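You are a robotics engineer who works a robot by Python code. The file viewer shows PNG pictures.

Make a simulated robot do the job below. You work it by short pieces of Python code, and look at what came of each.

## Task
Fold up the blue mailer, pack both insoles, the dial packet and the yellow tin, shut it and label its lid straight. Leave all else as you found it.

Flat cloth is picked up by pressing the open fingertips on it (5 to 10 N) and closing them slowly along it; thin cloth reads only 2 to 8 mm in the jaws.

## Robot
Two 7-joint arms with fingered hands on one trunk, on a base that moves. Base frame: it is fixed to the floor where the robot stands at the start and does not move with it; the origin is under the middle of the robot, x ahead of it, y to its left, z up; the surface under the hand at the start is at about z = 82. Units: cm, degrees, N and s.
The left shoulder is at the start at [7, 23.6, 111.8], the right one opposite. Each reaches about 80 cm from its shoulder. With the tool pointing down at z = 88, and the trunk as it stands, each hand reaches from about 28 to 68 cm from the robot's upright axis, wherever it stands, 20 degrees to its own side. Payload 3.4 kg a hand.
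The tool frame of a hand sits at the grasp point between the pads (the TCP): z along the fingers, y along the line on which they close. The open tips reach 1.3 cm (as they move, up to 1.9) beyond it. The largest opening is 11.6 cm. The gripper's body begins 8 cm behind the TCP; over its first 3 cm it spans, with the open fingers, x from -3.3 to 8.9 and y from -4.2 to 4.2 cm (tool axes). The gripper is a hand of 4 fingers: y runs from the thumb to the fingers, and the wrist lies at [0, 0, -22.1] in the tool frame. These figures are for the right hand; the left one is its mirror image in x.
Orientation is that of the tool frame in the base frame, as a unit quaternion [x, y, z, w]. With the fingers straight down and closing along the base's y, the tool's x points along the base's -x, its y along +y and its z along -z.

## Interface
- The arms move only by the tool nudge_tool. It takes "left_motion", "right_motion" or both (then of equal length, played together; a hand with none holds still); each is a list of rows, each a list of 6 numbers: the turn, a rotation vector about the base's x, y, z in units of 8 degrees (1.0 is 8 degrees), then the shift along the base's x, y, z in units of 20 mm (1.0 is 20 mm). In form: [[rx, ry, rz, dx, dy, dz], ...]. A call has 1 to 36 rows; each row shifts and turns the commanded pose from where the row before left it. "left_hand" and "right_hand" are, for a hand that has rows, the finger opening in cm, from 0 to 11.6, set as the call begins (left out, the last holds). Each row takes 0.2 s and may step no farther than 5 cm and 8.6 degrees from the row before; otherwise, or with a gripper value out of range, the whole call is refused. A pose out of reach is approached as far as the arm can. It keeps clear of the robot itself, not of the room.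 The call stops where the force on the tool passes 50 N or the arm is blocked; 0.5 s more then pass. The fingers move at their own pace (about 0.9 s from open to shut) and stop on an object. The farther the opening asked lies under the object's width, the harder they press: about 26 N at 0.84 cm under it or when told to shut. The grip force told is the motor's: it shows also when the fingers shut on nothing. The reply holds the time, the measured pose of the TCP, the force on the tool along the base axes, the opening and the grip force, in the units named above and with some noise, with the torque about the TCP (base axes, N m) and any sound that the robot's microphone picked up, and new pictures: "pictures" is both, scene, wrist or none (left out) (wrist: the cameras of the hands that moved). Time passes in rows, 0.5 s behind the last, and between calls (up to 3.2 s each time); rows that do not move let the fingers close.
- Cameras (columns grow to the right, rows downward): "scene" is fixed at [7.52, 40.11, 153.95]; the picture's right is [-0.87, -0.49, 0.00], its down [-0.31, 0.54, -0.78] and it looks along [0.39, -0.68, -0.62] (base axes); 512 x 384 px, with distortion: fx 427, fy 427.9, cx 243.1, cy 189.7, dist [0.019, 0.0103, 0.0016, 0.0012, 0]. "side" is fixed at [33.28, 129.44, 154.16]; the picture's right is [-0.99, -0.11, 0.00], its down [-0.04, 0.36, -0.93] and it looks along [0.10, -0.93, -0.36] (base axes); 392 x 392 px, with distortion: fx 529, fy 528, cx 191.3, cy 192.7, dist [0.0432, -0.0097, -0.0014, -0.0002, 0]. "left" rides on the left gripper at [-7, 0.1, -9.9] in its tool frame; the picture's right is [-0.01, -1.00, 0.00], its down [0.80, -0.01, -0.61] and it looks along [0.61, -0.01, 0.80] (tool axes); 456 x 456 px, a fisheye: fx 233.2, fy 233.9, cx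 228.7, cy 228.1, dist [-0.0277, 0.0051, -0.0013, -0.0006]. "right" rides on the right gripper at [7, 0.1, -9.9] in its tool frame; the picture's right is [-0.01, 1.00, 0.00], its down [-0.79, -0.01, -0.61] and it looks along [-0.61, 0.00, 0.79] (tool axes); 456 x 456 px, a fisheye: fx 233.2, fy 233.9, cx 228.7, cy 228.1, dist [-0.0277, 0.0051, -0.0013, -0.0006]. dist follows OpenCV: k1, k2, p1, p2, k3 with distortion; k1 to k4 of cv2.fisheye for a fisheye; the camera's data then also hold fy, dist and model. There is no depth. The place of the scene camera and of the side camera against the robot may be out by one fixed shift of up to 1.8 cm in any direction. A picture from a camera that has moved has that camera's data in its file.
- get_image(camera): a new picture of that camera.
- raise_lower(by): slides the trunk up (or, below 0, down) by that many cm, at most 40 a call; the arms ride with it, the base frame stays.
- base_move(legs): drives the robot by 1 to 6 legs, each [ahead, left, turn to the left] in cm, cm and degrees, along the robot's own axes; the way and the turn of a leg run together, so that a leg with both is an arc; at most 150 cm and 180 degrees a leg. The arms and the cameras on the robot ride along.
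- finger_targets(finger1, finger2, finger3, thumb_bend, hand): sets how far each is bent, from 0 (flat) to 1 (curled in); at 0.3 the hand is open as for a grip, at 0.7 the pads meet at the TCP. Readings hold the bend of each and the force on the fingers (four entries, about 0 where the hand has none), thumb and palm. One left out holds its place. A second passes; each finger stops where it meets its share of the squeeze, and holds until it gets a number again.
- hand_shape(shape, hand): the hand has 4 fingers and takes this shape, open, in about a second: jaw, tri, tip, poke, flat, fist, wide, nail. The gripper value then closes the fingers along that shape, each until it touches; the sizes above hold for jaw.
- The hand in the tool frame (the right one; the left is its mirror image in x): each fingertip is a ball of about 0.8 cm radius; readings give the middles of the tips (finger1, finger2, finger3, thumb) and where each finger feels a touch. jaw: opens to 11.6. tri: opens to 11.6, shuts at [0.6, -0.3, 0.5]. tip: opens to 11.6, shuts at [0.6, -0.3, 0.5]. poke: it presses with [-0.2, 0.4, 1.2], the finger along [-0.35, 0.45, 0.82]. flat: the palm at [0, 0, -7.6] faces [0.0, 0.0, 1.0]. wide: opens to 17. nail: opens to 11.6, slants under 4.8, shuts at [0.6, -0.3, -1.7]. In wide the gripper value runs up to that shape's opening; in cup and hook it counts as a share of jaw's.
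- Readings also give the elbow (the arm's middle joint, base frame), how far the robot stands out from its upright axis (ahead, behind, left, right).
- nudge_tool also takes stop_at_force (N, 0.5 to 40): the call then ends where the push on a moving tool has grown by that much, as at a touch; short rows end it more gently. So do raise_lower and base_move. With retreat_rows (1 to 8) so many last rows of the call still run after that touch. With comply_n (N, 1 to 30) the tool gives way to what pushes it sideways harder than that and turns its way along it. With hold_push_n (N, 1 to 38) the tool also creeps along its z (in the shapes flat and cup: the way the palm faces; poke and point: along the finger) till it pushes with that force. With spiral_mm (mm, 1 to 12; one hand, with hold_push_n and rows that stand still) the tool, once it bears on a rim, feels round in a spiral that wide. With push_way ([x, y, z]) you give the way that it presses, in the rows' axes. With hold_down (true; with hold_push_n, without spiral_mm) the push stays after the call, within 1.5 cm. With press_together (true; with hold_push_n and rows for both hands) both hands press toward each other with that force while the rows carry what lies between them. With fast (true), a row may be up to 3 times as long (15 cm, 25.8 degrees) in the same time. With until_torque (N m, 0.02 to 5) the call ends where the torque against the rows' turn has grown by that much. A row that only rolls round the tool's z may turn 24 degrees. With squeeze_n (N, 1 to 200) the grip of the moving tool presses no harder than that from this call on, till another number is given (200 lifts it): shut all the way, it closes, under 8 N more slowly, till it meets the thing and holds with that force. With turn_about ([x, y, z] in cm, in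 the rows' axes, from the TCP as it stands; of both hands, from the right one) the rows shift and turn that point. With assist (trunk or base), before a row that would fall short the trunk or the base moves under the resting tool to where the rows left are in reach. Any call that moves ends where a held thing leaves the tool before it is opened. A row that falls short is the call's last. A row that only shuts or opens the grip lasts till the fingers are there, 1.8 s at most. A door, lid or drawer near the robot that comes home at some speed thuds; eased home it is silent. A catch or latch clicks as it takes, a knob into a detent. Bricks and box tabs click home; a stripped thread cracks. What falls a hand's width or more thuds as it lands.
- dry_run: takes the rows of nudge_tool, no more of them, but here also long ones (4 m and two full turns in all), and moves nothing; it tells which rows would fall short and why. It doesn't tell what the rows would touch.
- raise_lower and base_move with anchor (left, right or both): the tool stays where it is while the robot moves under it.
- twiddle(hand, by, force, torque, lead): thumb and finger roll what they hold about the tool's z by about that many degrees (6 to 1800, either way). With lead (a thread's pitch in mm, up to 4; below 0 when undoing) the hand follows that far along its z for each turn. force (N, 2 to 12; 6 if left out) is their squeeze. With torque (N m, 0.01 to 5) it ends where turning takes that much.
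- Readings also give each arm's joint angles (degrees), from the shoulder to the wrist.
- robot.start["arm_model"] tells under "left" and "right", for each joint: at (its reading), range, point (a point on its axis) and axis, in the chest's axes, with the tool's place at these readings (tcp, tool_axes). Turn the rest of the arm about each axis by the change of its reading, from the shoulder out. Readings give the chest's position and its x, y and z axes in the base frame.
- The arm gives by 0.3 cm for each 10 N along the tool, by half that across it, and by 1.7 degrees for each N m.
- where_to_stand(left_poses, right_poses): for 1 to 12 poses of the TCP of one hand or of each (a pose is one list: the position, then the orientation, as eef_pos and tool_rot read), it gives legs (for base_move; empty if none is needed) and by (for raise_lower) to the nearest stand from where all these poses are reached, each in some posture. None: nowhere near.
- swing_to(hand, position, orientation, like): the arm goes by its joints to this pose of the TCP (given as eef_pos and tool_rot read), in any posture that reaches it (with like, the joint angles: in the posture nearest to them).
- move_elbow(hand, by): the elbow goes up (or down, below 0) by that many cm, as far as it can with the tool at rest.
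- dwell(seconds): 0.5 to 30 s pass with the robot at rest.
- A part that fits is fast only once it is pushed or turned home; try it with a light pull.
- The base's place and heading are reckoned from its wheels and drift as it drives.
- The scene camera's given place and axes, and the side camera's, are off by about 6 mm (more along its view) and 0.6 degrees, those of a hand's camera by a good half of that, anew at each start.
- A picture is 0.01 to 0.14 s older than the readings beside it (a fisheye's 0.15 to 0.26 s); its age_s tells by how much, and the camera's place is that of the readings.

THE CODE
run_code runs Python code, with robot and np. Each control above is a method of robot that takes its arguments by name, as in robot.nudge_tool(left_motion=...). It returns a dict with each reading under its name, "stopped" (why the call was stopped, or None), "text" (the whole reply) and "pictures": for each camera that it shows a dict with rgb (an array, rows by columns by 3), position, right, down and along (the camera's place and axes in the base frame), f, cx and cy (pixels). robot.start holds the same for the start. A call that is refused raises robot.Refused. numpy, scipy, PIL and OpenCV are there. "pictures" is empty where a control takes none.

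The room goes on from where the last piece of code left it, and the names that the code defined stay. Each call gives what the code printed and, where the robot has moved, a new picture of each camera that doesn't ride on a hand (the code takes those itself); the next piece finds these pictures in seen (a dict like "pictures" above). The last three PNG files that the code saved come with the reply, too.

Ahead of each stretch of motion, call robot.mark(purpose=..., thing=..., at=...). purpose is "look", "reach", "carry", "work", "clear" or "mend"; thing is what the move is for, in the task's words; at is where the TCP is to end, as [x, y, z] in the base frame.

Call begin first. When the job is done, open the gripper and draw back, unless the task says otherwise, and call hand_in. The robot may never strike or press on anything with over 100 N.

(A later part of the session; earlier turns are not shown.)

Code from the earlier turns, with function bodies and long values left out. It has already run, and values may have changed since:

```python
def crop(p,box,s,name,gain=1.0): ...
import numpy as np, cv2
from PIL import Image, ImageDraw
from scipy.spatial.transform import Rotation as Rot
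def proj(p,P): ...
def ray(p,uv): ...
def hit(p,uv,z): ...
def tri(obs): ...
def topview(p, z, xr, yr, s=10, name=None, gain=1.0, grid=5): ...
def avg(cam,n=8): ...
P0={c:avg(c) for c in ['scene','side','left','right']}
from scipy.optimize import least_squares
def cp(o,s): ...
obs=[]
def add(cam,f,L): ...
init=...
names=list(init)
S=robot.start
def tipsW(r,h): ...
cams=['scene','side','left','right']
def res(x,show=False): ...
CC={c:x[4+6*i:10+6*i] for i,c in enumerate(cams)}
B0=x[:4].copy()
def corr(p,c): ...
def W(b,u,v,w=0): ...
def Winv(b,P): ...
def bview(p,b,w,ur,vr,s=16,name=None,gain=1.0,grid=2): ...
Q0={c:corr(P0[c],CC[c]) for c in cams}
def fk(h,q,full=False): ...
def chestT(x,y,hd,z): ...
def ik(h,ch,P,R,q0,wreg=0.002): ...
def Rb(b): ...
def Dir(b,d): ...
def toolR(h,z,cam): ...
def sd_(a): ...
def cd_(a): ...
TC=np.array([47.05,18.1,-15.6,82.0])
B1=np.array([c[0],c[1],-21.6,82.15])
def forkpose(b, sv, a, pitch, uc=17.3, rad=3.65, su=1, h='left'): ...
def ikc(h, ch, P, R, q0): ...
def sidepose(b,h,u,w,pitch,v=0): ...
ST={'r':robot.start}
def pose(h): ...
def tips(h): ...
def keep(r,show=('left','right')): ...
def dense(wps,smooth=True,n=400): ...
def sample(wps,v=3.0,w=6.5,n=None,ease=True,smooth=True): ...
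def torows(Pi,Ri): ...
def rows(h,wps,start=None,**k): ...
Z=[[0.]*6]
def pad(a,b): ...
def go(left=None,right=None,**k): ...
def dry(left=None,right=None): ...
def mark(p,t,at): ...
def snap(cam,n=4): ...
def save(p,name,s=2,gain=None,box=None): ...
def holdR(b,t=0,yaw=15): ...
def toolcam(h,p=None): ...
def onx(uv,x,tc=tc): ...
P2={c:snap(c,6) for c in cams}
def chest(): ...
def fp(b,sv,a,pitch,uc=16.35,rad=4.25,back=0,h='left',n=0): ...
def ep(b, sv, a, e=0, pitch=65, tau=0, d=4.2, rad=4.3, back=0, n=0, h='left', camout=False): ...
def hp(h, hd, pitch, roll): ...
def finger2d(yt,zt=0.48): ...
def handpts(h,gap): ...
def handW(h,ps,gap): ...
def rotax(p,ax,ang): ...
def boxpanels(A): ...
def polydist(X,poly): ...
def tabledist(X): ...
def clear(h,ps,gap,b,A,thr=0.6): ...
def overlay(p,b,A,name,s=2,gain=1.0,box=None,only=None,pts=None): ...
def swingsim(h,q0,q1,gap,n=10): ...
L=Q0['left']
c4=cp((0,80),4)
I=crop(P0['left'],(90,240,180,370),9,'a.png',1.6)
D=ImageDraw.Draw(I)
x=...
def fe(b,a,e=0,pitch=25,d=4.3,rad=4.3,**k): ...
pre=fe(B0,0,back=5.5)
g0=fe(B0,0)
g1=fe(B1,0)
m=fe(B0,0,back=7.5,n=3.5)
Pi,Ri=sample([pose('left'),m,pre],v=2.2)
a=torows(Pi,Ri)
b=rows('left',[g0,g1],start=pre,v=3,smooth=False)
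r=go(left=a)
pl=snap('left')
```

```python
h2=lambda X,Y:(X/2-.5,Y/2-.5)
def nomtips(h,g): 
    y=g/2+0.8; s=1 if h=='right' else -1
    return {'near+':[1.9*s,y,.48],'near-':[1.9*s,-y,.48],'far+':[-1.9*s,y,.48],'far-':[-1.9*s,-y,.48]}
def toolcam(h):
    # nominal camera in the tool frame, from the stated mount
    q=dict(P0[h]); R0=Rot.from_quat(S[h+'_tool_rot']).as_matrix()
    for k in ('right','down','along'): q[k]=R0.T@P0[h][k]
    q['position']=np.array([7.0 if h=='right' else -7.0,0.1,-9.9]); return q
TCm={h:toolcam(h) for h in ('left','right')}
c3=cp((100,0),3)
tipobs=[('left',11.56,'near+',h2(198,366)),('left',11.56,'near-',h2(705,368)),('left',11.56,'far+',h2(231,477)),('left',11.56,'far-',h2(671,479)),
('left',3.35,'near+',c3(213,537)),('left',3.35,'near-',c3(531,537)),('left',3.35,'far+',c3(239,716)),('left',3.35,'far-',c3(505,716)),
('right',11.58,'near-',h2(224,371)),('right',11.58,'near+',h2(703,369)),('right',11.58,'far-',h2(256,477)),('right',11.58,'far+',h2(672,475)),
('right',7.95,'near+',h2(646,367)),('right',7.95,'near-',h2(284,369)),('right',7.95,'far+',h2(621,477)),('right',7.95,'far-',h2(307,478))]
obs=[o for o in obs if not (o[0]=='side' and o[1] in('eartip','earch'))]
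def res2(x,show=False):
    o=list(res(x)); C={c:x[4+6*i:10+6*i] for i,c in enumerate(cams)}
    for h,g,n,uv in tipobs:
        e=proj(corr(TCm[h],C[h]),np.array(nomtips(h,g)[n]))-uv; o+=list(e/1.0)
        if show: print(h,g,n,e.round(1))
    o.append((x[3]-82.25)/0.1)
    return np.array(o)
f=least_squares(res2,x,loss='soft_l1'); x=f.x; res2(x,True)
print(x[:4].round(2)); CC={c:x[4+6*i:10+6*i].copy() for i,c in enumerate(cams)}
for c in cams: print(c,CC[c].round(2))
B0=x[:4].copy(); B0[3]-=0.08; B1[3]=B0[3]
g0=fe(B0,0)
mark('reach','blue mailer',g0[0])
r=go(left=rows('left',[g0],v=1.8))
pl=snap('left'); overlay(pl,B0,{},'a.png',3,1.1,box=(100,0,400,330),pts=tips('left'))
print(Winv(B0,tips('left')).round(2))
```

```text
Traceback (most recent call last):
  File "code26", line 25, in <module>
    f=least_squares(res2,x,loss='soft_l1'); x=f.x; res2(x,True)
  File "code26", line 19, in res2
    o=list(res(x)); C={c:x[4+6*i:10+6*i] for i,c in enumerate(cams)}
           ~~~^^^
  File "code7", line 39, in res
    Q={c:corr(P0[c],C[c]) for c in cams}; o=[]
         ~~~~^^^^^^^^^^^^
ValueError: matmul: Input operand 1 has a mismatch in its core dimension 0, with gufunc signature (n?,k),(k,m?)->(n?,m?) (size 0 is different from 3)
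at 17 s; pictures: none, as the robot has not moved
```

```python
xb=np.r_[B0,np.concatenate([CC[c] for c in cams]),np.array([init[n] for n in names]).ravel()]
f=least_squares(res2,xb,loss='soft_l1'); xb=f.x.copy(); res2(xb,True)
print(xb[:4].round(2)); CC={c:xb[4+6*i:10+6*i].copy() for i,c in enumerate(cams)}
for c in cams: print(c,CC[c].round(2))
assert np.linalg.norm(xb[:2]-B0[:2])<0.5
B0=xb[:4].copy(); B0[3]-=0.08; B1[3]=B0[3]
g0=fe(B0,0)
mark('reach','blue mailer',g0[0])
r=go(left=rows('left',[g0],v=1.8))
pl=snap('left'); overlay(pl,B0,{},'a.png',3,1.1,box=(100,0,400,330),pts=tips('left'))
print(Winv(B0,tips('left')).round(2))
```

```text
left 11.56 near+ [-0.3 -0.7]
left 11.56 near- [-0.8 -0.5]
left 11.56 far+ [0.5 0.3]
left 11.56 far- [-1.5  0.5]
left 3.35 near+ [ 1.2 -0.9]
left 3.35 near- [-0.  -0.4]
left 3.35 far+ [0.9 1.3]
left 3.35 far- [0.2 1.8]
right 11.58 near- [0.1 0.1]
right 11.58 near+ [0.2 0.2]
right 11.58 far- [0.2 0.7]
right 11.58 far+ [-0.1  0.7]
right 7.95 near+ [-0.1 -0.7]
right 7.95 near- [-0.6 -1. ]
right 7.95 far+ [-0.5  0.2]
right 7.95 far- [0.9 0.5]
[ 49.72 -12.09 -10.33  82.21]
scene [ 0.07 -0.15  1.11  0.49 -0.43 -0.09]
side [-0.29  0.72  2.01  0.24  0.18  0.18]
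left [ 0.21  0.12  0.71 -0.02  0.14  0.11]
right [-0.21  0.16 -0.06  0.05  0.06 -0.15]
t 18.5 stopped: None
  | left joints allow a turn about the tool's z of: [80.0, -290.0]
  | stops so far: 1
  left P [40.51, 7.04, 82.05] F [0.5, -0.3, 0.4] T [0.0, 0.0, -0.03] gap 3.35 grip 0.0 ff [0.1, 0.0, 0.0, 0.0, 0.0, 0.0] q [-8.3, 32.6, -17.2, 101.6, 123.2, -54.9, -98.6]
  right P [47.32, -2.22, 84.8] F [0.3, 0.6, 0.5] T [-0.01, 0.01, 0.02] gap 8.01 grip 0.1 ff [0.0, 0.0, 0.0, 0.0, 0.0, 0.1] q [68.6, 16.2, -72.1, 87.5, -111.6, 100.2, 162.6]
[[ 15.98 -14.     2.44]
 [ 17.55 -10.57   2.54]
 [ 17.5  -10.59  -2.62]
 [ 15.9  -13.98  -2.52]]
at 19 s; pictures: scene, side, a.png
```

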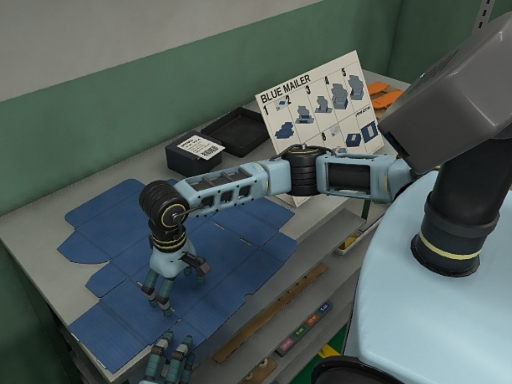

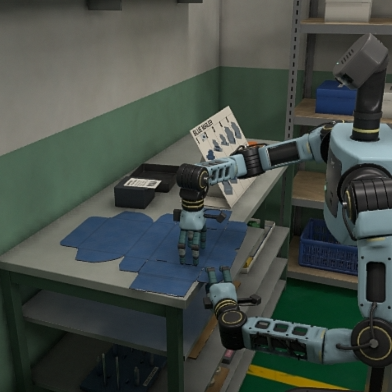

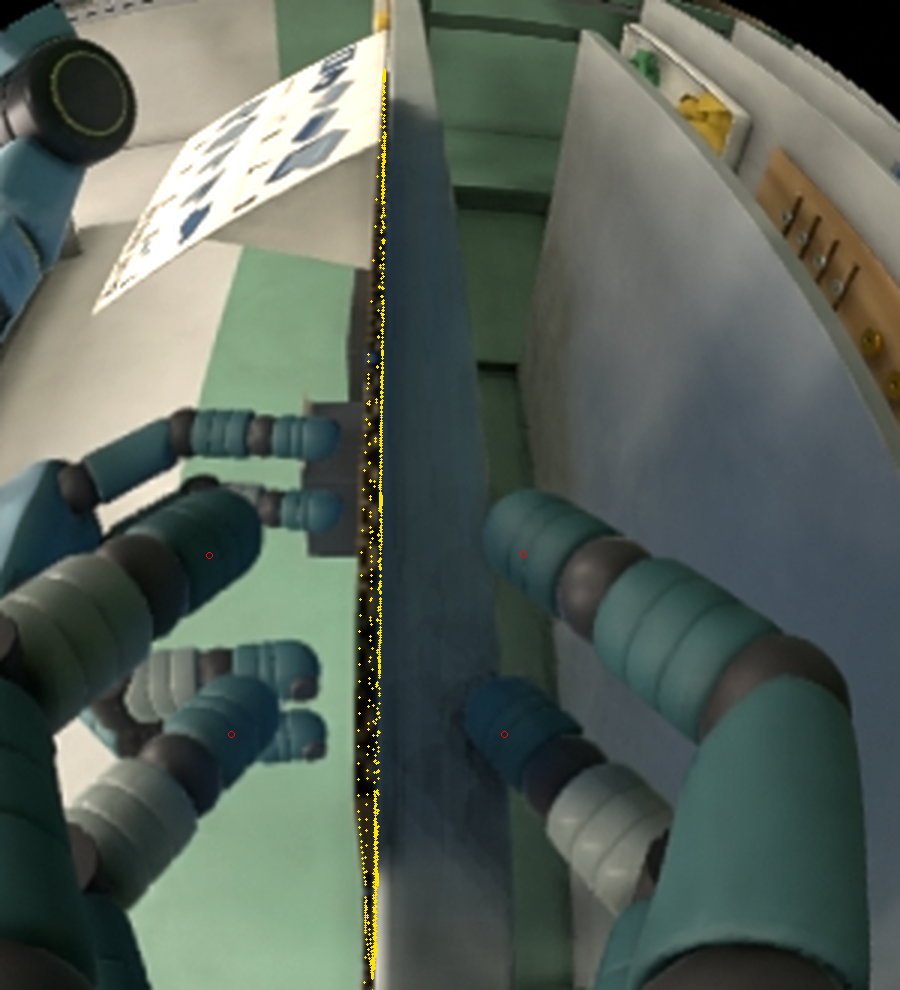

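```python
for h in ('left','right'):
    p=avg(h,8); P,R=pose(h); print(h,(R.T@(p['position']-P)).round(2),(R.T@p['along']).round(3),(R.T@p['down']).round(3),TCm[h]['along'].round(3),TCm[h]['down'].round(3))
print(ST['r']['left_fingertips'])
print((proj(corr(TCm['left'],CC['left']),np.array(ST['r']['left_fingertips']))+.5-[100,0])*3)
print((proj(snap('left'),tips('left'))+.5-[100,0])*3)
```

```text
left [-7.26 -0.01 -9.76] [ 0.607 -0.005  0.795] [ 0.795 -0.007 -0.607] [ 0.606 -0.009  0.795] [ 0.795 -0.007 -0.607]
right [ 6.96  0.15 -9.81] [-0.607 -0.005  0.795] [-0.795 -0.006 -0.607] [-0.606 -0.006  0.795] [-0.795 -0.007 -0.606]
[[-1.88, 2.52, 0.45], [1.89, 2.63, 0.48], [1.87, -2.53, 0.5], [-1.88, -2.44, 0.51]]
[[213.67500775 536.35315604]
 [233.68563954 719.46455032]
 [508.60285546 719.50767287]
 [528.26398696 535.96118127]]
[[209.5678492  555.03623377]
 [231.26222872 734.56859442]
 [504.89846354 734.7515378 ]
 [523.98299354 554.13253795]]
at 19 s; pictures: none, as the robot has not moved
```

```python
g1=fe(B1,0)
mark('carry','blue mailer',g1[0])
r=go(left=Z,left_hand=0.0,squeeze_n=14)
print(r['left_fingertips'],r.get('left_touch'))
r=go(left=rows('left',[g1],v=1.6))
print(r['left_elbow'],Winv(TC,r['left_elbow']).round(1))
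ps=snap('scene',8); pr=snap('right'); pd=snap('side',8)
overlay(ps,B1,{},'a.png',3.5,1.4,box=(0,170,300,384))
overlay(pr,B1,{},'b.png',2,2.0)
overlay(pd,B1,{},'c.png',4.5,1.4,box=(30,195,270,335))
```

```text
t 21.1 stopped: None
  | left joints allow a turn about the tool's z of: [80.0, -290.0]
  | stops so far: 1
  left P [40.54, 6.95, 82.04] F [0.1, -0.9, 1.8] T [-0.02, 0.02, 0.02] gap 0.0 grip 13.4 ff [12.5, 13.8, 12.9, 0.0, 11.7, 0.0] q [-8.3, 32.6, -17.1, 101.6, 123.3, -55.0, -98.6]
    left_mean force [0.06, -0.18, 0.79]
    left_touch [[-1.9, 0.22, 0.42], [1.84, 0.18, 0.52], [1.83, -0.05, 0.46], [-1.94, -0.12, 0.46]]
  right P [47.31, -2.24, 84.81] F [0.3, 0.5, 0.2] T [0.0, 0.01, 0.01] gap 8.01 grip 0.0 ff [0.0, 0.1, 0.1, 0.0, 0.1, 0.0] q [68.6, 16.2, -72.1, 87.5, -111.6, 100.2, 162.6]
    right_mean force [0.2, 0.14, -0.09]
[[-1.92, 0.68, 0.45], [1.92, 0.74, 0.43], [1.9, -0.62, 0.59], [-1.93, -0.6, 0.41]] [[-1.9, 0.22, 0.42], [1.84, 0.18, 0.52], [1.83, -0.05, 0.46], [-1.94, -0.12, 0.46]]
t 23.9 stopped: None
  | left joints allow a turn about the tool's z of: [70.0, -290.0]
  | stops so far: 1
  left P [44.24, 23.93, 81.98] F [0.5, -1.6, -0.2] T [0.01, 0.0, -0.05] gap 0.0 grip 13.8 ff [12.9, 13.4, 13.3, 0.1, 13.2, 0.0] q [12.1, 40.8, -13.5, 66.0, 133.3, -92.7, -104.8]
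    left_touch [[-1.93, 0.17, 0.4], [1.84, 0.17, 0.42], [1.83, -0.01, 0.5], [-1.8, -0.06, 0.39]]
  right P [47.33, -2.19, 84.81] F [0.0, -0.2, 0.4] T [-0.03, 0.0, -0.01] gap 8.01 grip 0.1 ff [0.0, 0.0, 0.0, 0.0, 0.1, 0.1] q [68.6, 16.2, -72.1, 87.7, -111.5, 100.2, 162.6]
[14.43, 41.28, 91.92] [ 13.6 -37.7   9.9]
at 24 s; pictures: scene, side, a.png, b.png, c.png
```

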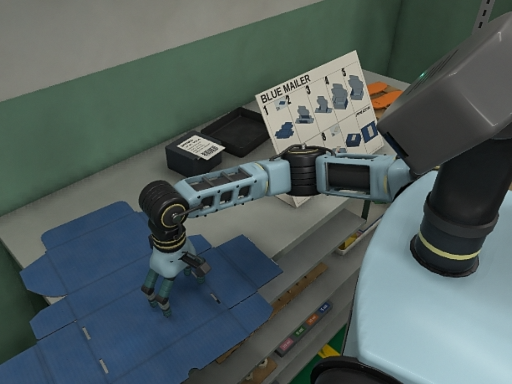

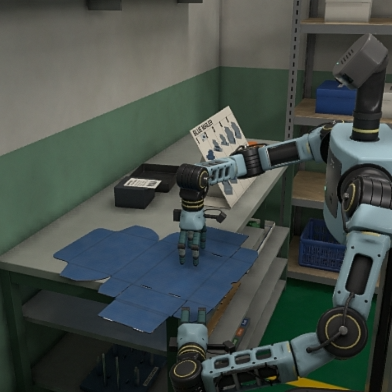

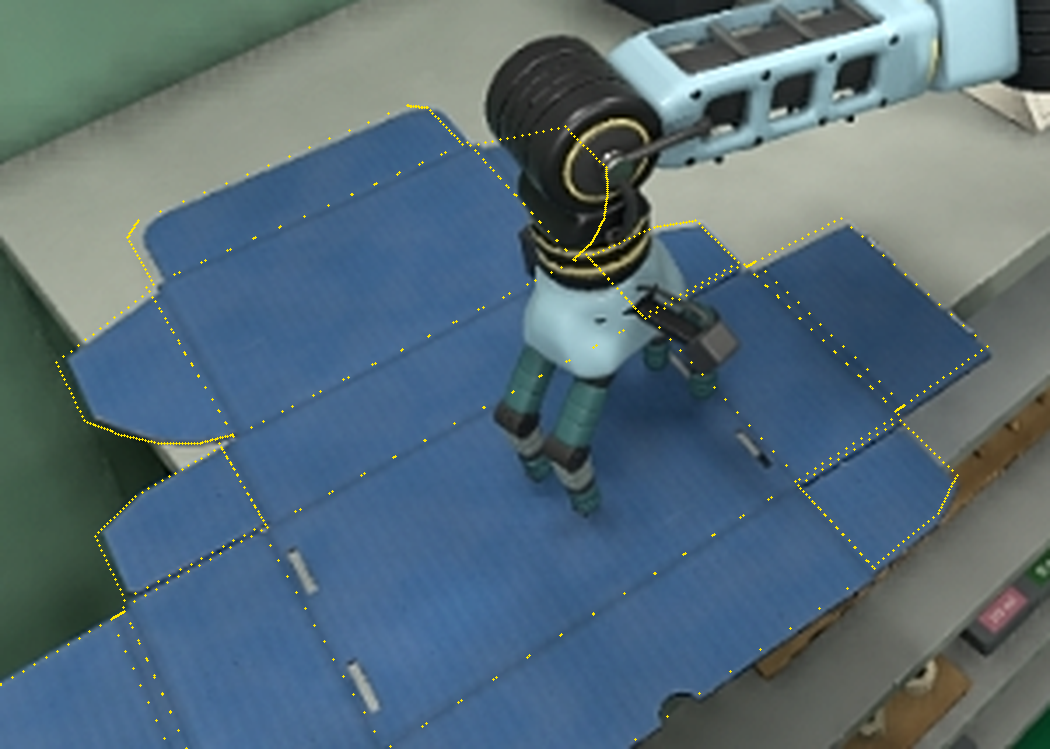

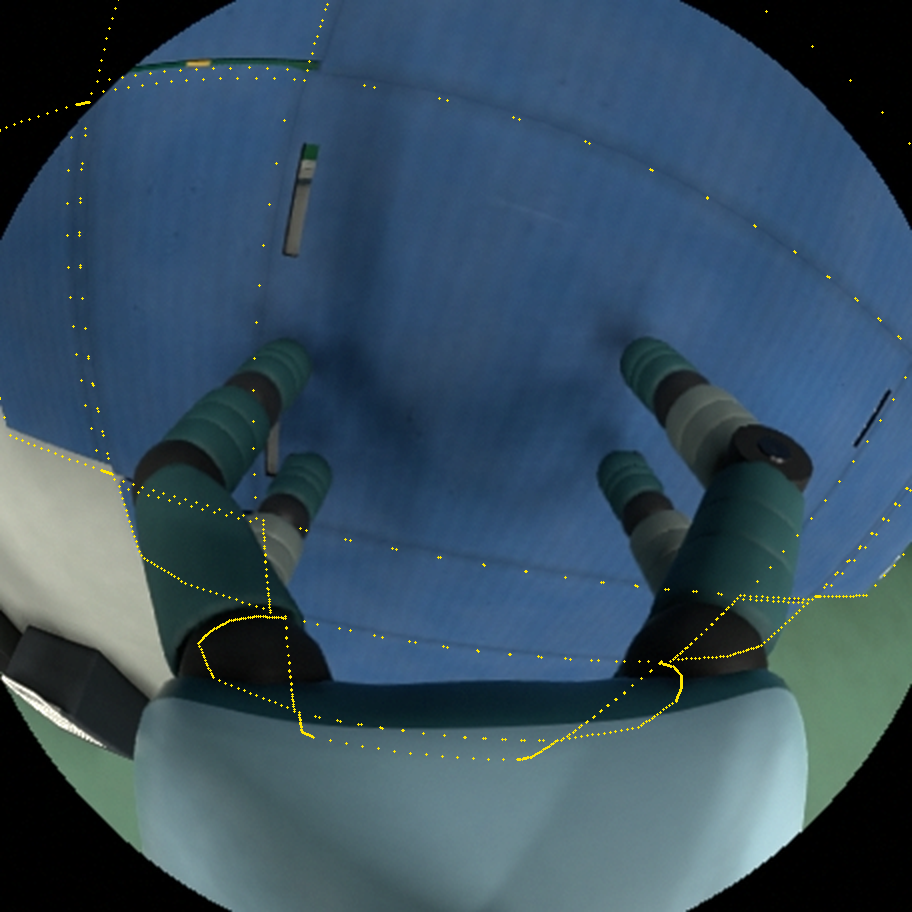

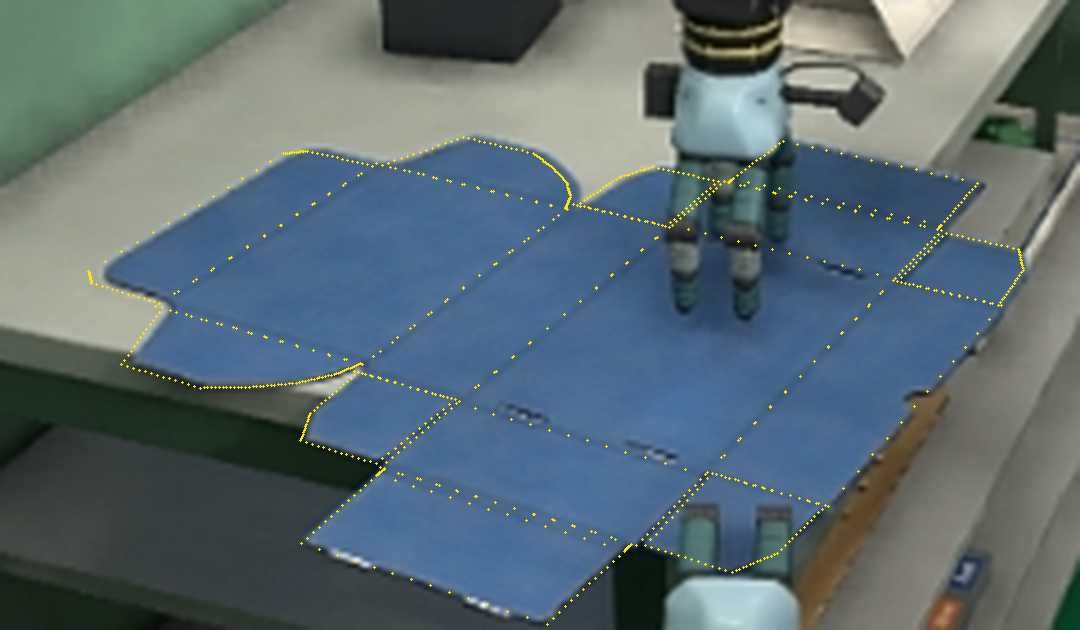

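```python
def fitb(b,obs_,free=(0,1,2)):
    b=np.array(b,float)
    def r(x):
        bb=b.copy(); bb[list(free)]=x
        return np.concatenate([proj(p,W(bb,*X))-uv for p,X,uv in obs_])
    f=least_squares(r,b[list(free)],loss='soft_l1'); b[list(free)]=f.x; print('fit',b.round(2),'res',r(f.x).round(1)); return b
c35=cp((0,170),3.5)
ob=[(ps,(12.07,5.83,.08),c35(293,550)),(ps,(12.07,2.58,.08),c35(311,593)),(ps,(12.07,-2.58,.08),c35(353,661)),(ps,(12.07,-5.83,.08),c35(375,712)),(ps,(-27.82,7.37,.08),c35(849,226)),(ps,(-27.82,-7.37,.08),c35(990,352)),(ps,(17.92,27.84,.08),c35(67,357)),(ps,(-19.87,-13.45,.08),c35(956,480))]
B1s=fitb(B1,ob)
ob2=[(pr,(-12.07,-5.83,.08),h2(311,143)),(pr,(-12.07,-2.58,.08),h2(290,255)),(pr,(12.07,-5.83,.08),h2(889,390)),(pr,(12.07,-2.58,.08),h2(856,447)),(pr,(-12.07,5.83,.08),h2(271,474)),(pr,(-12.35,-8.15,.08),h2(319,66))]
B1r=fitb(B1,ob2)
def leg_to(x,y,hd):
    x0,y0,h0=ST['r']['robot x, y, heading']; th=np.radians(hd-h0); d=np.array([x-x0,y-y0]); a=-np.radians(h0)-th/2
    k=1 if abs(th)<1e-4 else (th/2)/np.sin(th/2)
    return [float(k*(d[0]*np.cos(a)-d[1]*np.sin(a))),float(k*(d[0]*np.sin(a)+d[1]*np.cos(a))),float(hd-h0)]
p=W(TC,-15,-33); lg=leg_to(p[0],p[1],-21.6); print(lg)
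mark('reach','blue mailer',pose('left')[0])
r=keep(robot.base_move(legs=[lg],anchor='both'))
print(r['robot x, y, heading'],r['chest position'],r['left_elbow'],r['right_elbow'])
pr=snap('right'); overlay(pr,B1s,{},'a.png',2,2.0)
```

```text
fit [ 49.28   3.44 -22.48  82.13] res [-1.1 -0.1  0.3 -0.5 -0.7  0.4  0.4 -0.5 -0.1 -1.2  0.8  0.1 -0.9  0.
  1.3  0.6]
fit [ 49.37   3.68 -22.31  82.13] res [-0.8  0.2 -0.7 -0.1  3.1  0.9  2.1  0.6  0.1  2.1  0.4 -1.3]
[8.480831381173472, 14.28258745375174, -21.6]
t 28.1 stopped: None
  | stops so far: 1
  left P [44.46, 24.25, 82.03] F [0.0, -0.4, -0.1] T [-0.03, 0.0, 0.0] gap 0.0 grip 14.0 ff [12.5, 14.3, 14.4, 0.1, 12.1, 0.0] q [-55.2, 35.5, 19.8, 112.7, 141.0, -68.9, -117.3]
    left_touch [[-1.76, 0.11, 0.42], [1.91, 0.19, 0.53], [1.82, -0.11, 0.37], [-1.94, -0.2, 0.42]]
  right P [47.49, -2.04, 84.82] F [0.1, 0.6, -0.5] T [-0.01, -0.02, -0.02] gap 8.01 grip 0.1 ff [0.0, 0.0, 0.0, 0.0, 0.0, 0.0] q [66.7, 17.8, -75.6, 104.3, -110.3, 102.0, 156.4]
[11.24, 12.67, -21.6] [11.35, 12.68, 111.81] [17.35, 53.61, 97.22] [29.95, -26.52, 101.91]
at 28 s; pictures: scene, side, a.png
```

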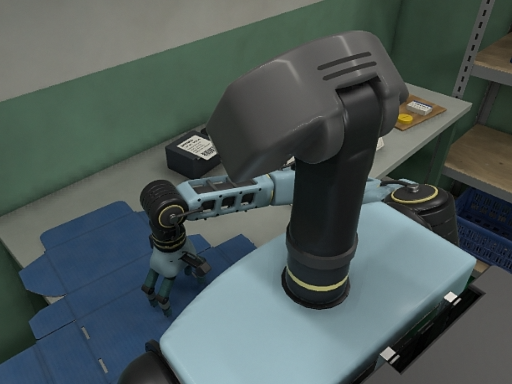

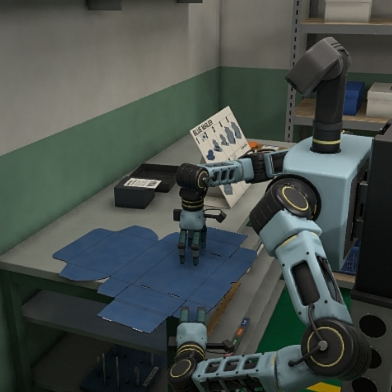

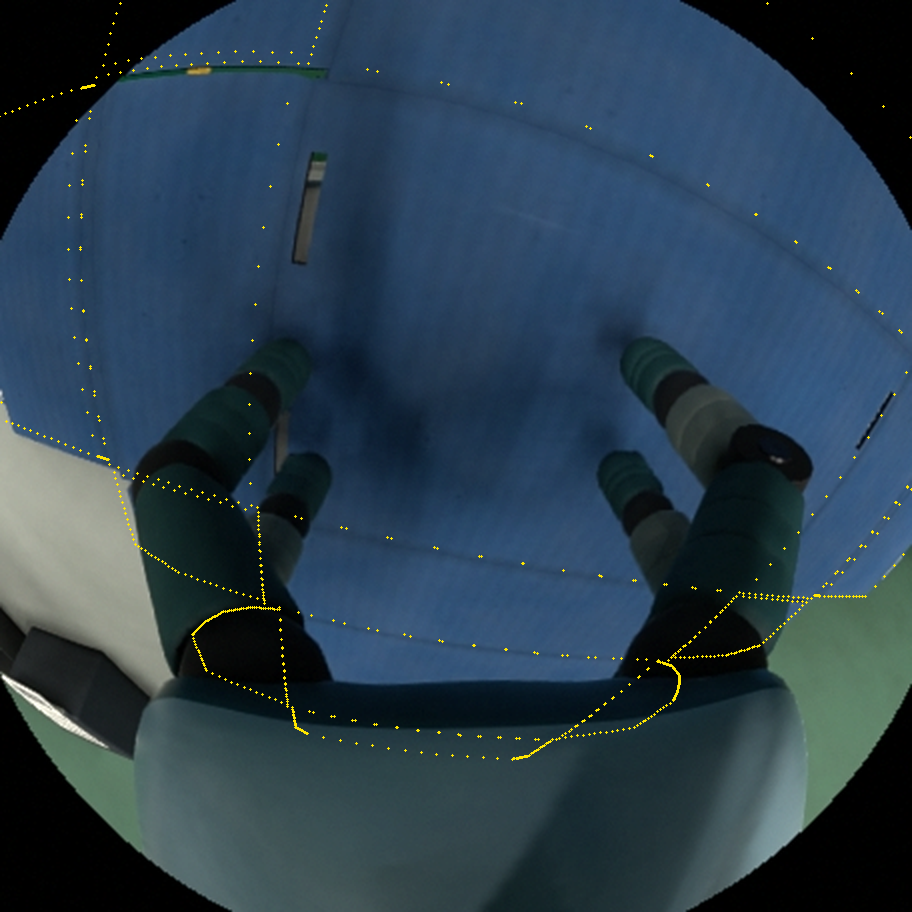

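```python
ob2=[(pr,(-12.07,-5.83,.08),h2(319,153)),(pr,(-12.07,-2.58,.08),h2(299,263)),(pr,(12.07,-5.83,.08),h2(893,393)),(pr,(12.07,-2.58,.08),h2(858,449)),(pr,(-12.07,5.83,.08),h2(280,474)),(pr,(-12.35,-8.15,.08),h2(328,74))]
B2r=fitb(B1,ob2)
ps=snap('scene',8); pd=snap('side',8); pl=snap('left')
overlay(ps,B1s,{},'a.png',5,1.4,box=(0,190,200,384))
print(Winv(B2r,tips('left')).round(2)); print(Winv(B2r,tips('right')).round(2))
B2=B2r.copy()
path=[fe(B2,a_,pitch=25+8*a_/115) for a_ in range(0,116,23)]
for a_,p_ in zip(range(0,116,23),path): print(a_,clear('left',p_,0.4,B2,{'F':a_},1.0),clear('right',(pose('right')[0]-[0,0,1.25],pose('right')[1]),8,B2,{'F':a_},1.5))
d=dry(left=rows('left',path[1:],v=1.5,w=7))
```

```text
fit [ 49.83   3.96 -22.13  82.13] res [-0.4 -0.2 -0.4 -0.2  1.8  0.9  1.9  0.9  0.2  4.1 -0.1 -0.6]
[[ 15.58 -14.18   0.61]
 [ 17.18 -10.72   0.54]
 [ 17.07 -10.65  -0.73]
 [ 15.61 -14.21  -0.78]]
[[ -2.28  -3.08   2.15]
 [ -1.31   0.59   2.21]
 [-10.56   3.24   2.32]
 [-11.6   -0.41   2.28]]
0 ['eFL:tip 0.10'] ['base:tip 0.01', 'oR:tip 0.57', 'table:tip 0.19']
23 ['eFL:tip 0.10'] ['base:tip 0.01', 'oR:tip 0.57', 'table:tip 0.19']
46 ['eFL:tip 0.10'] ['base:tip 0.01', 'oR:tip 0.57', 'table:tip 0.19']
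69 ['eFL:tip 0.10'] ['base:tip 0.01', 'oR:tip 0.57', 'table:tip 0.19']
92 ['eFL:tip 0.10'] ['base:tip 0.01', 'oR:tip 0.57', 'table:tip 0.19']
115 ['eFL:tip 0.10'] ['base:tip 0.01', 'F:prox 0.71', 'oR:tip 0.57', 'table:tip 0.19']
dry [18] every row is in reach
left fingertips at the last pose, as now bent (base frame): [[51.2, 20.3, 87.3], [50.8, 22.7, 84.4], [49.6, 23.1, 84.9], [50.1, 20.7, 87.9]]
at 28 s; pictures: scene, side, a.png
```

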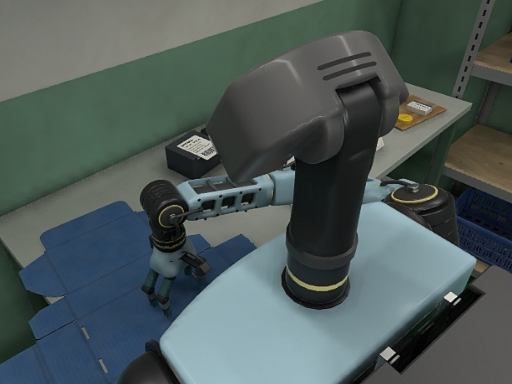

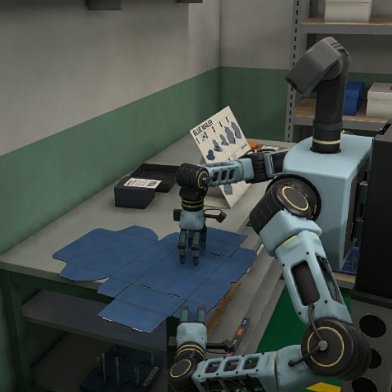

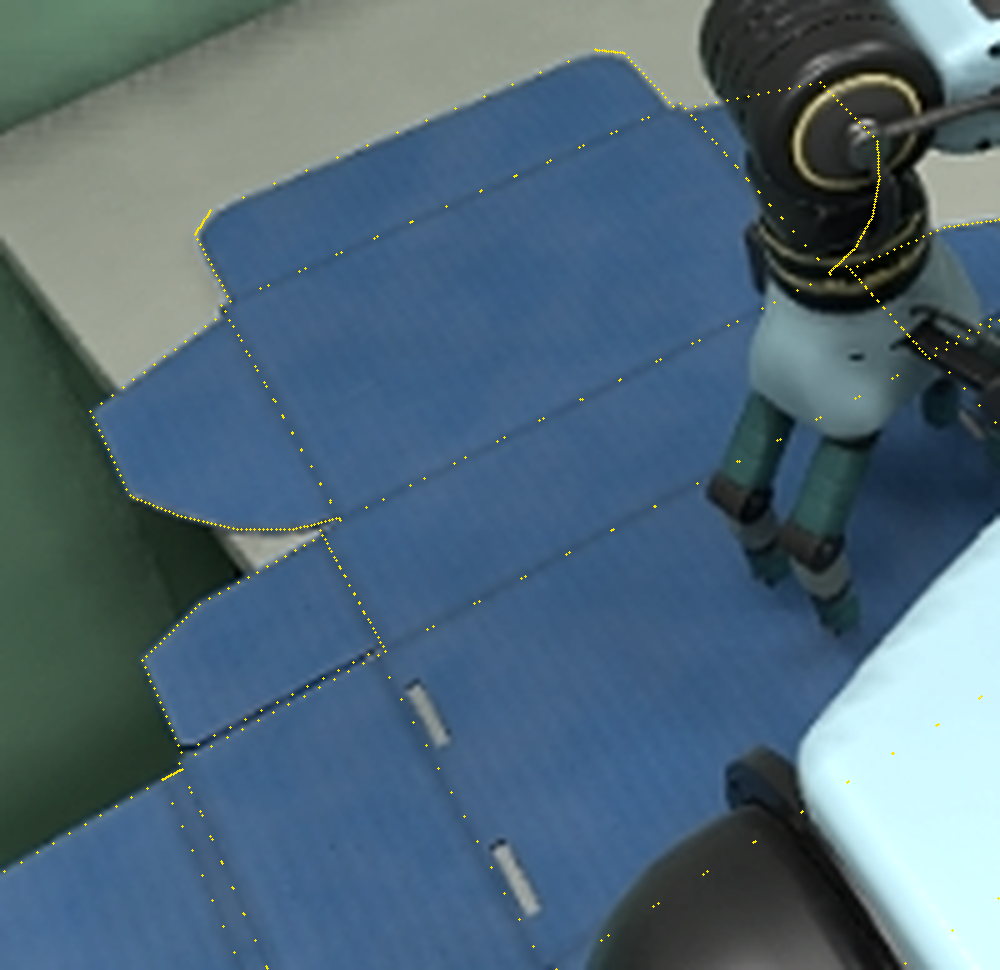

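```python
lib6=r'''
OFF={'fix':None,'odo':None}
def fixcam(p):
    if OFF['fix'] is None: return p
    a,b=OFF['fix'],OFF['odo']; R=Rot.from_euler('z',b[2]-a[2],degrees=True).as_matrix(); q=dict(p)
    q['position']=R@(p['position']-[a[0],a[1],0])+[b[0],b[1],0]
    for k in ('right','down','along'): q[k]=R@p[k]
    return q
def snap(cam,n=4):
    p=corr(avg(cam,n),CC[cam]); return fixcam(p) if cam in('scene','side') else p
'''
open('lib.py','a').write(lib6); exec(lib6)
OFF['fix']=np.array([49.28,3.44,-22.45]); OFF['odo']=np.array([49.8,3.9,-22.2])
TCfix=TC.copy(); q_=fixcam({'position':np.array([TC[0],TC[1],0]),'right':np.zeros(3),'down':np.zeros(3),'along':np.zeros(3)})['position']; TC=np.array([q_[0],q_[1],-15.35,82.0])
B2=np.array([49.8,3.9,-22.2,82.13])
P,R=pose('right'); t=P+Dir(B2,[0.8,0.3,-0.9])
mark('reach','blue mailer',t-[0,0,.4])
r=go(right=rows('right',[(t,R)],n=2)+Z*4,hold_push_n=8,hold_down=True)
path=[fe(B2,a_,pitch=25+8*a_/115) for a_ in range(0,116,23)]
mark('work','blue mailer',path[-1][0])
r=go(left=Z+rows('left',path[1:],v=1.5,w=7)+Z*3,left_hand=0.4,squeeze_n=200)
print(r['left_fingertips'])
pl=snap('left'); overlay(pl,B2,{'F':115},'a.png',2,1.1,only=['F','eFL','eFR','base'])
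pd=snap('side',8); overlay(pd,B2,{'F':115},'b.png',5,1.4,box=(80,195,280,345),only=['F','eFL','eFR'])
```

```text
t 29.5 stopped: None
  | right joints allow a turn about the tool's z of: [20.0, -330.0]
  | stops so far: 1
  left P [44.43, 24.25, 82.01] F [0.6, 0.4, 0.7] T [0.0, 0.01, -0.01] gap 0.0 grip 14.1 ff [12.6, 14.3, 14.7, 0.0, 12.0, 0.0] q [-55.0, 35.5, 19.7, 112.5, 141.0, -68.9, -117.2]
    left_mean force [1.43, 0.36, 0.35]
    left_touch [[-1.92, 0.07, 0.42], [1.93, 0.13, 0.53], [1.86, -0.13, 0.38], [-1.88, -0.15, 0.38]]
  right P [47.93, -1.33, 83.53] F [-2.7, -1.6, 8.8] T [0.39, 0.02, 0.06] gap 8.06 grip 0.0 ff [4.2, 3.7, 0.0, 0.0, 0.9, 0.0] q [65.8, 16.5, -76.7, 102.0, -111.7, 100.1, 155.5]
    right_mean force [-2.18, -1.13, 8.66]
    right_touch [[1.67, 5.25, 1.25], [-1.92, 5.22, 1.23], None, [1.86, -5.36, 1.29]]
t 34.8 stopped: None
  | left joints allow a turn about the tool's z of: [210.0, -150.0]
  | stops so far: 1
  left P [50.76, 21.83, 86.57] F [-1.4, -1.0, 3.3] T [-0.1, -0.08, -0.01] gap 0.32 grip 0.1 ff [0.1, 3.0, 0.2, 0.0, 4.4, 0.1] q [-1.4, 73.1, -13.7, 106.8, 130.7, -81.7, 23.2]
    left_mean force [-1.58, -1.36, 2.73]
    left_touch [None, [1.85, 0.18, 0.4], [1.82, -0.14, 0.41], [-1.91, -0.32, 0.39]]
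  right P [48.19, -1.34, 83.56] F [0.6, 0.2, 8.3] T [0.2, -0.02, -0.04] gap 7.92 grip 0.0 ff [3.4, 2.4, 0.5, 0.0, 1.8, 0.0] q [66.0, 16.4, -76.6, 101.9, -111.6, 100.3, 155.7]
    right_mean force [1.58, -0.4, 7.01]
    right_touch [[1.85, 5.3, 1.14], [-1.91, 5.25, 1.21], [-1.91, -5.31, 1.21], [1.79, -5.29, 1.18]]
[[-1.84, 0.9, 0.37], [1.95, 0.82, 0.34], [1.9, -0.93, 0.53], [-1.82, -0.91, 0.43]]
at 35 s; pictures: scene, side, a.png, b.png
```

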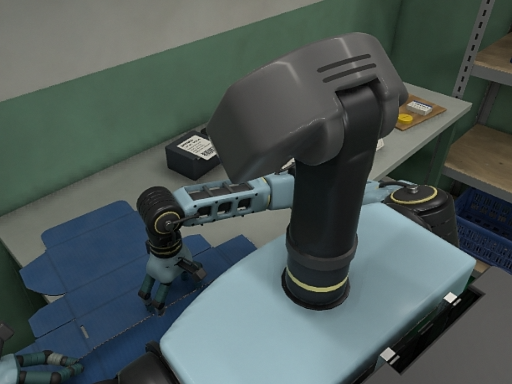

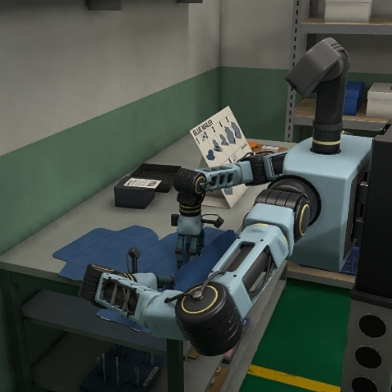

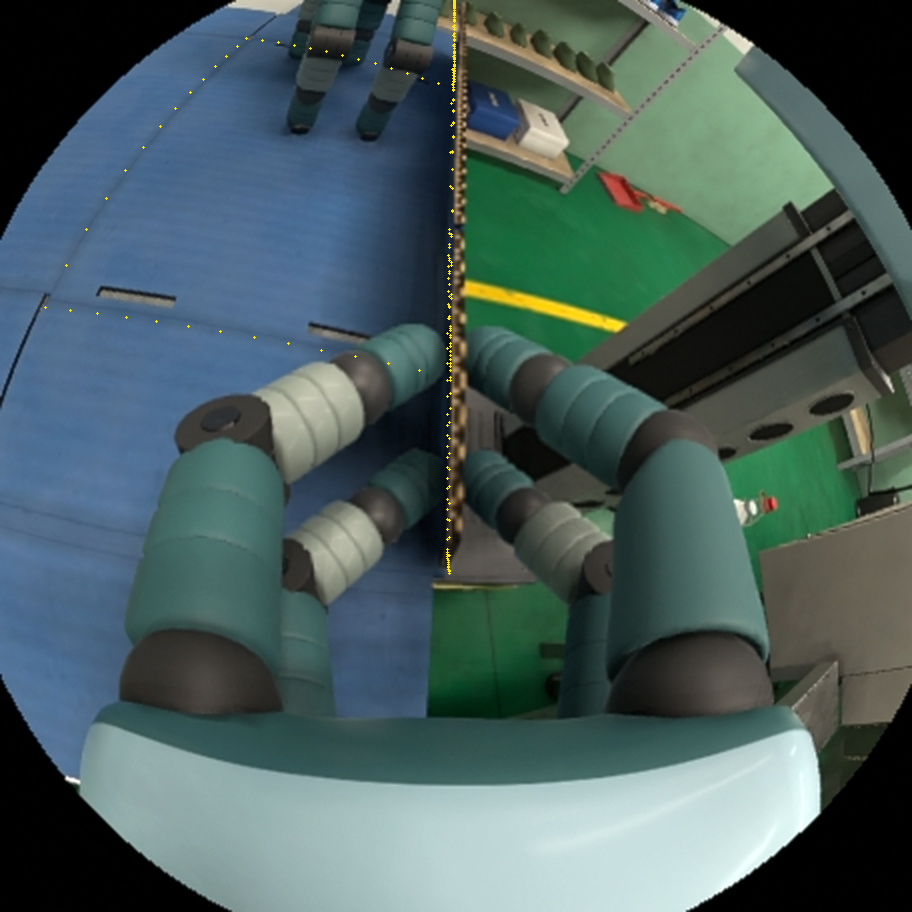

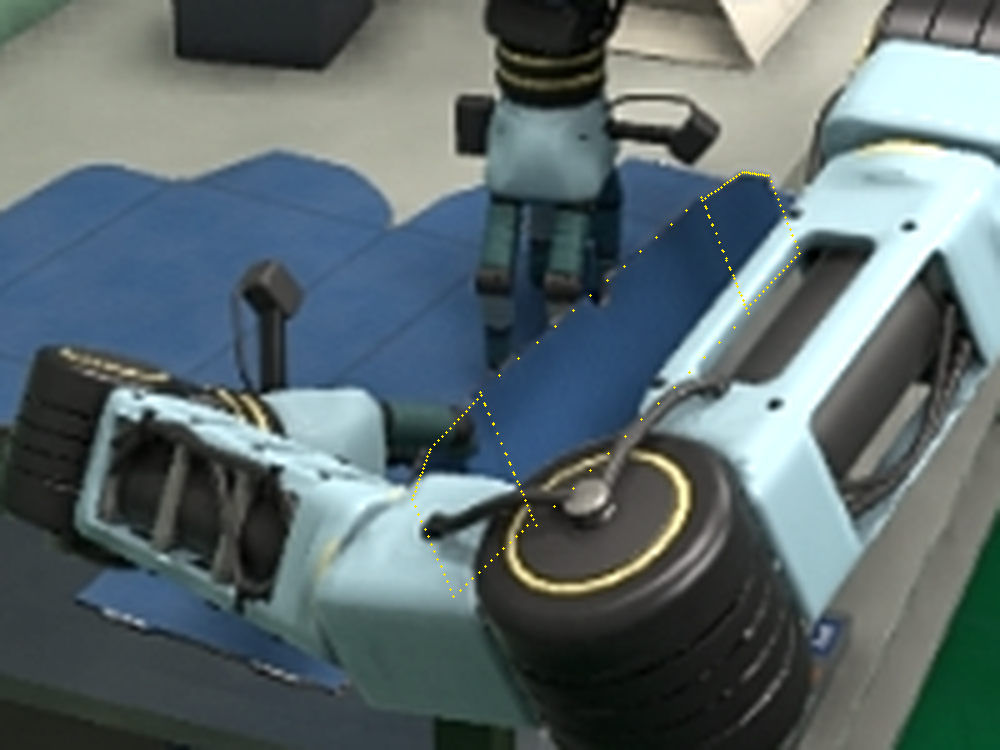

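```python
p90=fe(B2,90,pitch=28,d=4.9,rad=4.0)
mark('work','blue mailer',p90[0])
r=go(left=rows('left',[fe(B2,102,pitch=30,d=4.6,rad=4.2),p90],v=1.5,w=7)+Z*2,left_hand=3.4)
pl=snap('left'); overlay(pl,B2,{'F':90},'a.png',2,1.1,only=['F','eFL','eFR','base'])
pd=snap('side',8); overlay(pd,B2,{'F':90},'b.png',5,1.4,box=(80,195,280,345),only=['F','eFL','eFR'])
pr=snap('right'); overlay(pr,B2,{'F':90},'c.png',2,2.0,only=['F','eFL','eFR','base'])
```

```text
t 36.8 stopped: None
  | left joints allow a turn about the tool's z of: [180.0, -180.0]
  | stops so far: 1
  left P [48.87, 23.44, 86.15] F [-0.6, 0.7, 0.0] T [0.0, -0.05, -0.01] gap 3.36 grip 0.1 ff [0.0, 0.1, 0.1, 0.0, 0.8, 0.0] q [-42.3, 64.2, 25.4, 118.3, 126.3, -73.3, 0.2]
    left_mean force [-1.24, 0.44, 0.04]
    left_touch [None, None, None, [-2.07, -1.89, 0.36]]
  right P [48.17, -1.29, 83.61] F [-0.2, 0.5, 6.2] T [0.16, 0.02, -0.07] gap 8.15 grip 0.0 ff [1.6, 3.5, 0.0, 0.0, 2.0, 0.0] q [66.0, 16.3, -76.6, 101.9, -111.7, 100.4, 155.9]
    right_mean force [0.43, 0.25, 8.85]
    right_touch [[1.83, 5.17, 1.33], [-1.96, 5.21, 1.35], None, [2.07, -5.27, 1.28]]
at 37 s; pictures: scene, side, a.png, b.png, c.png
```

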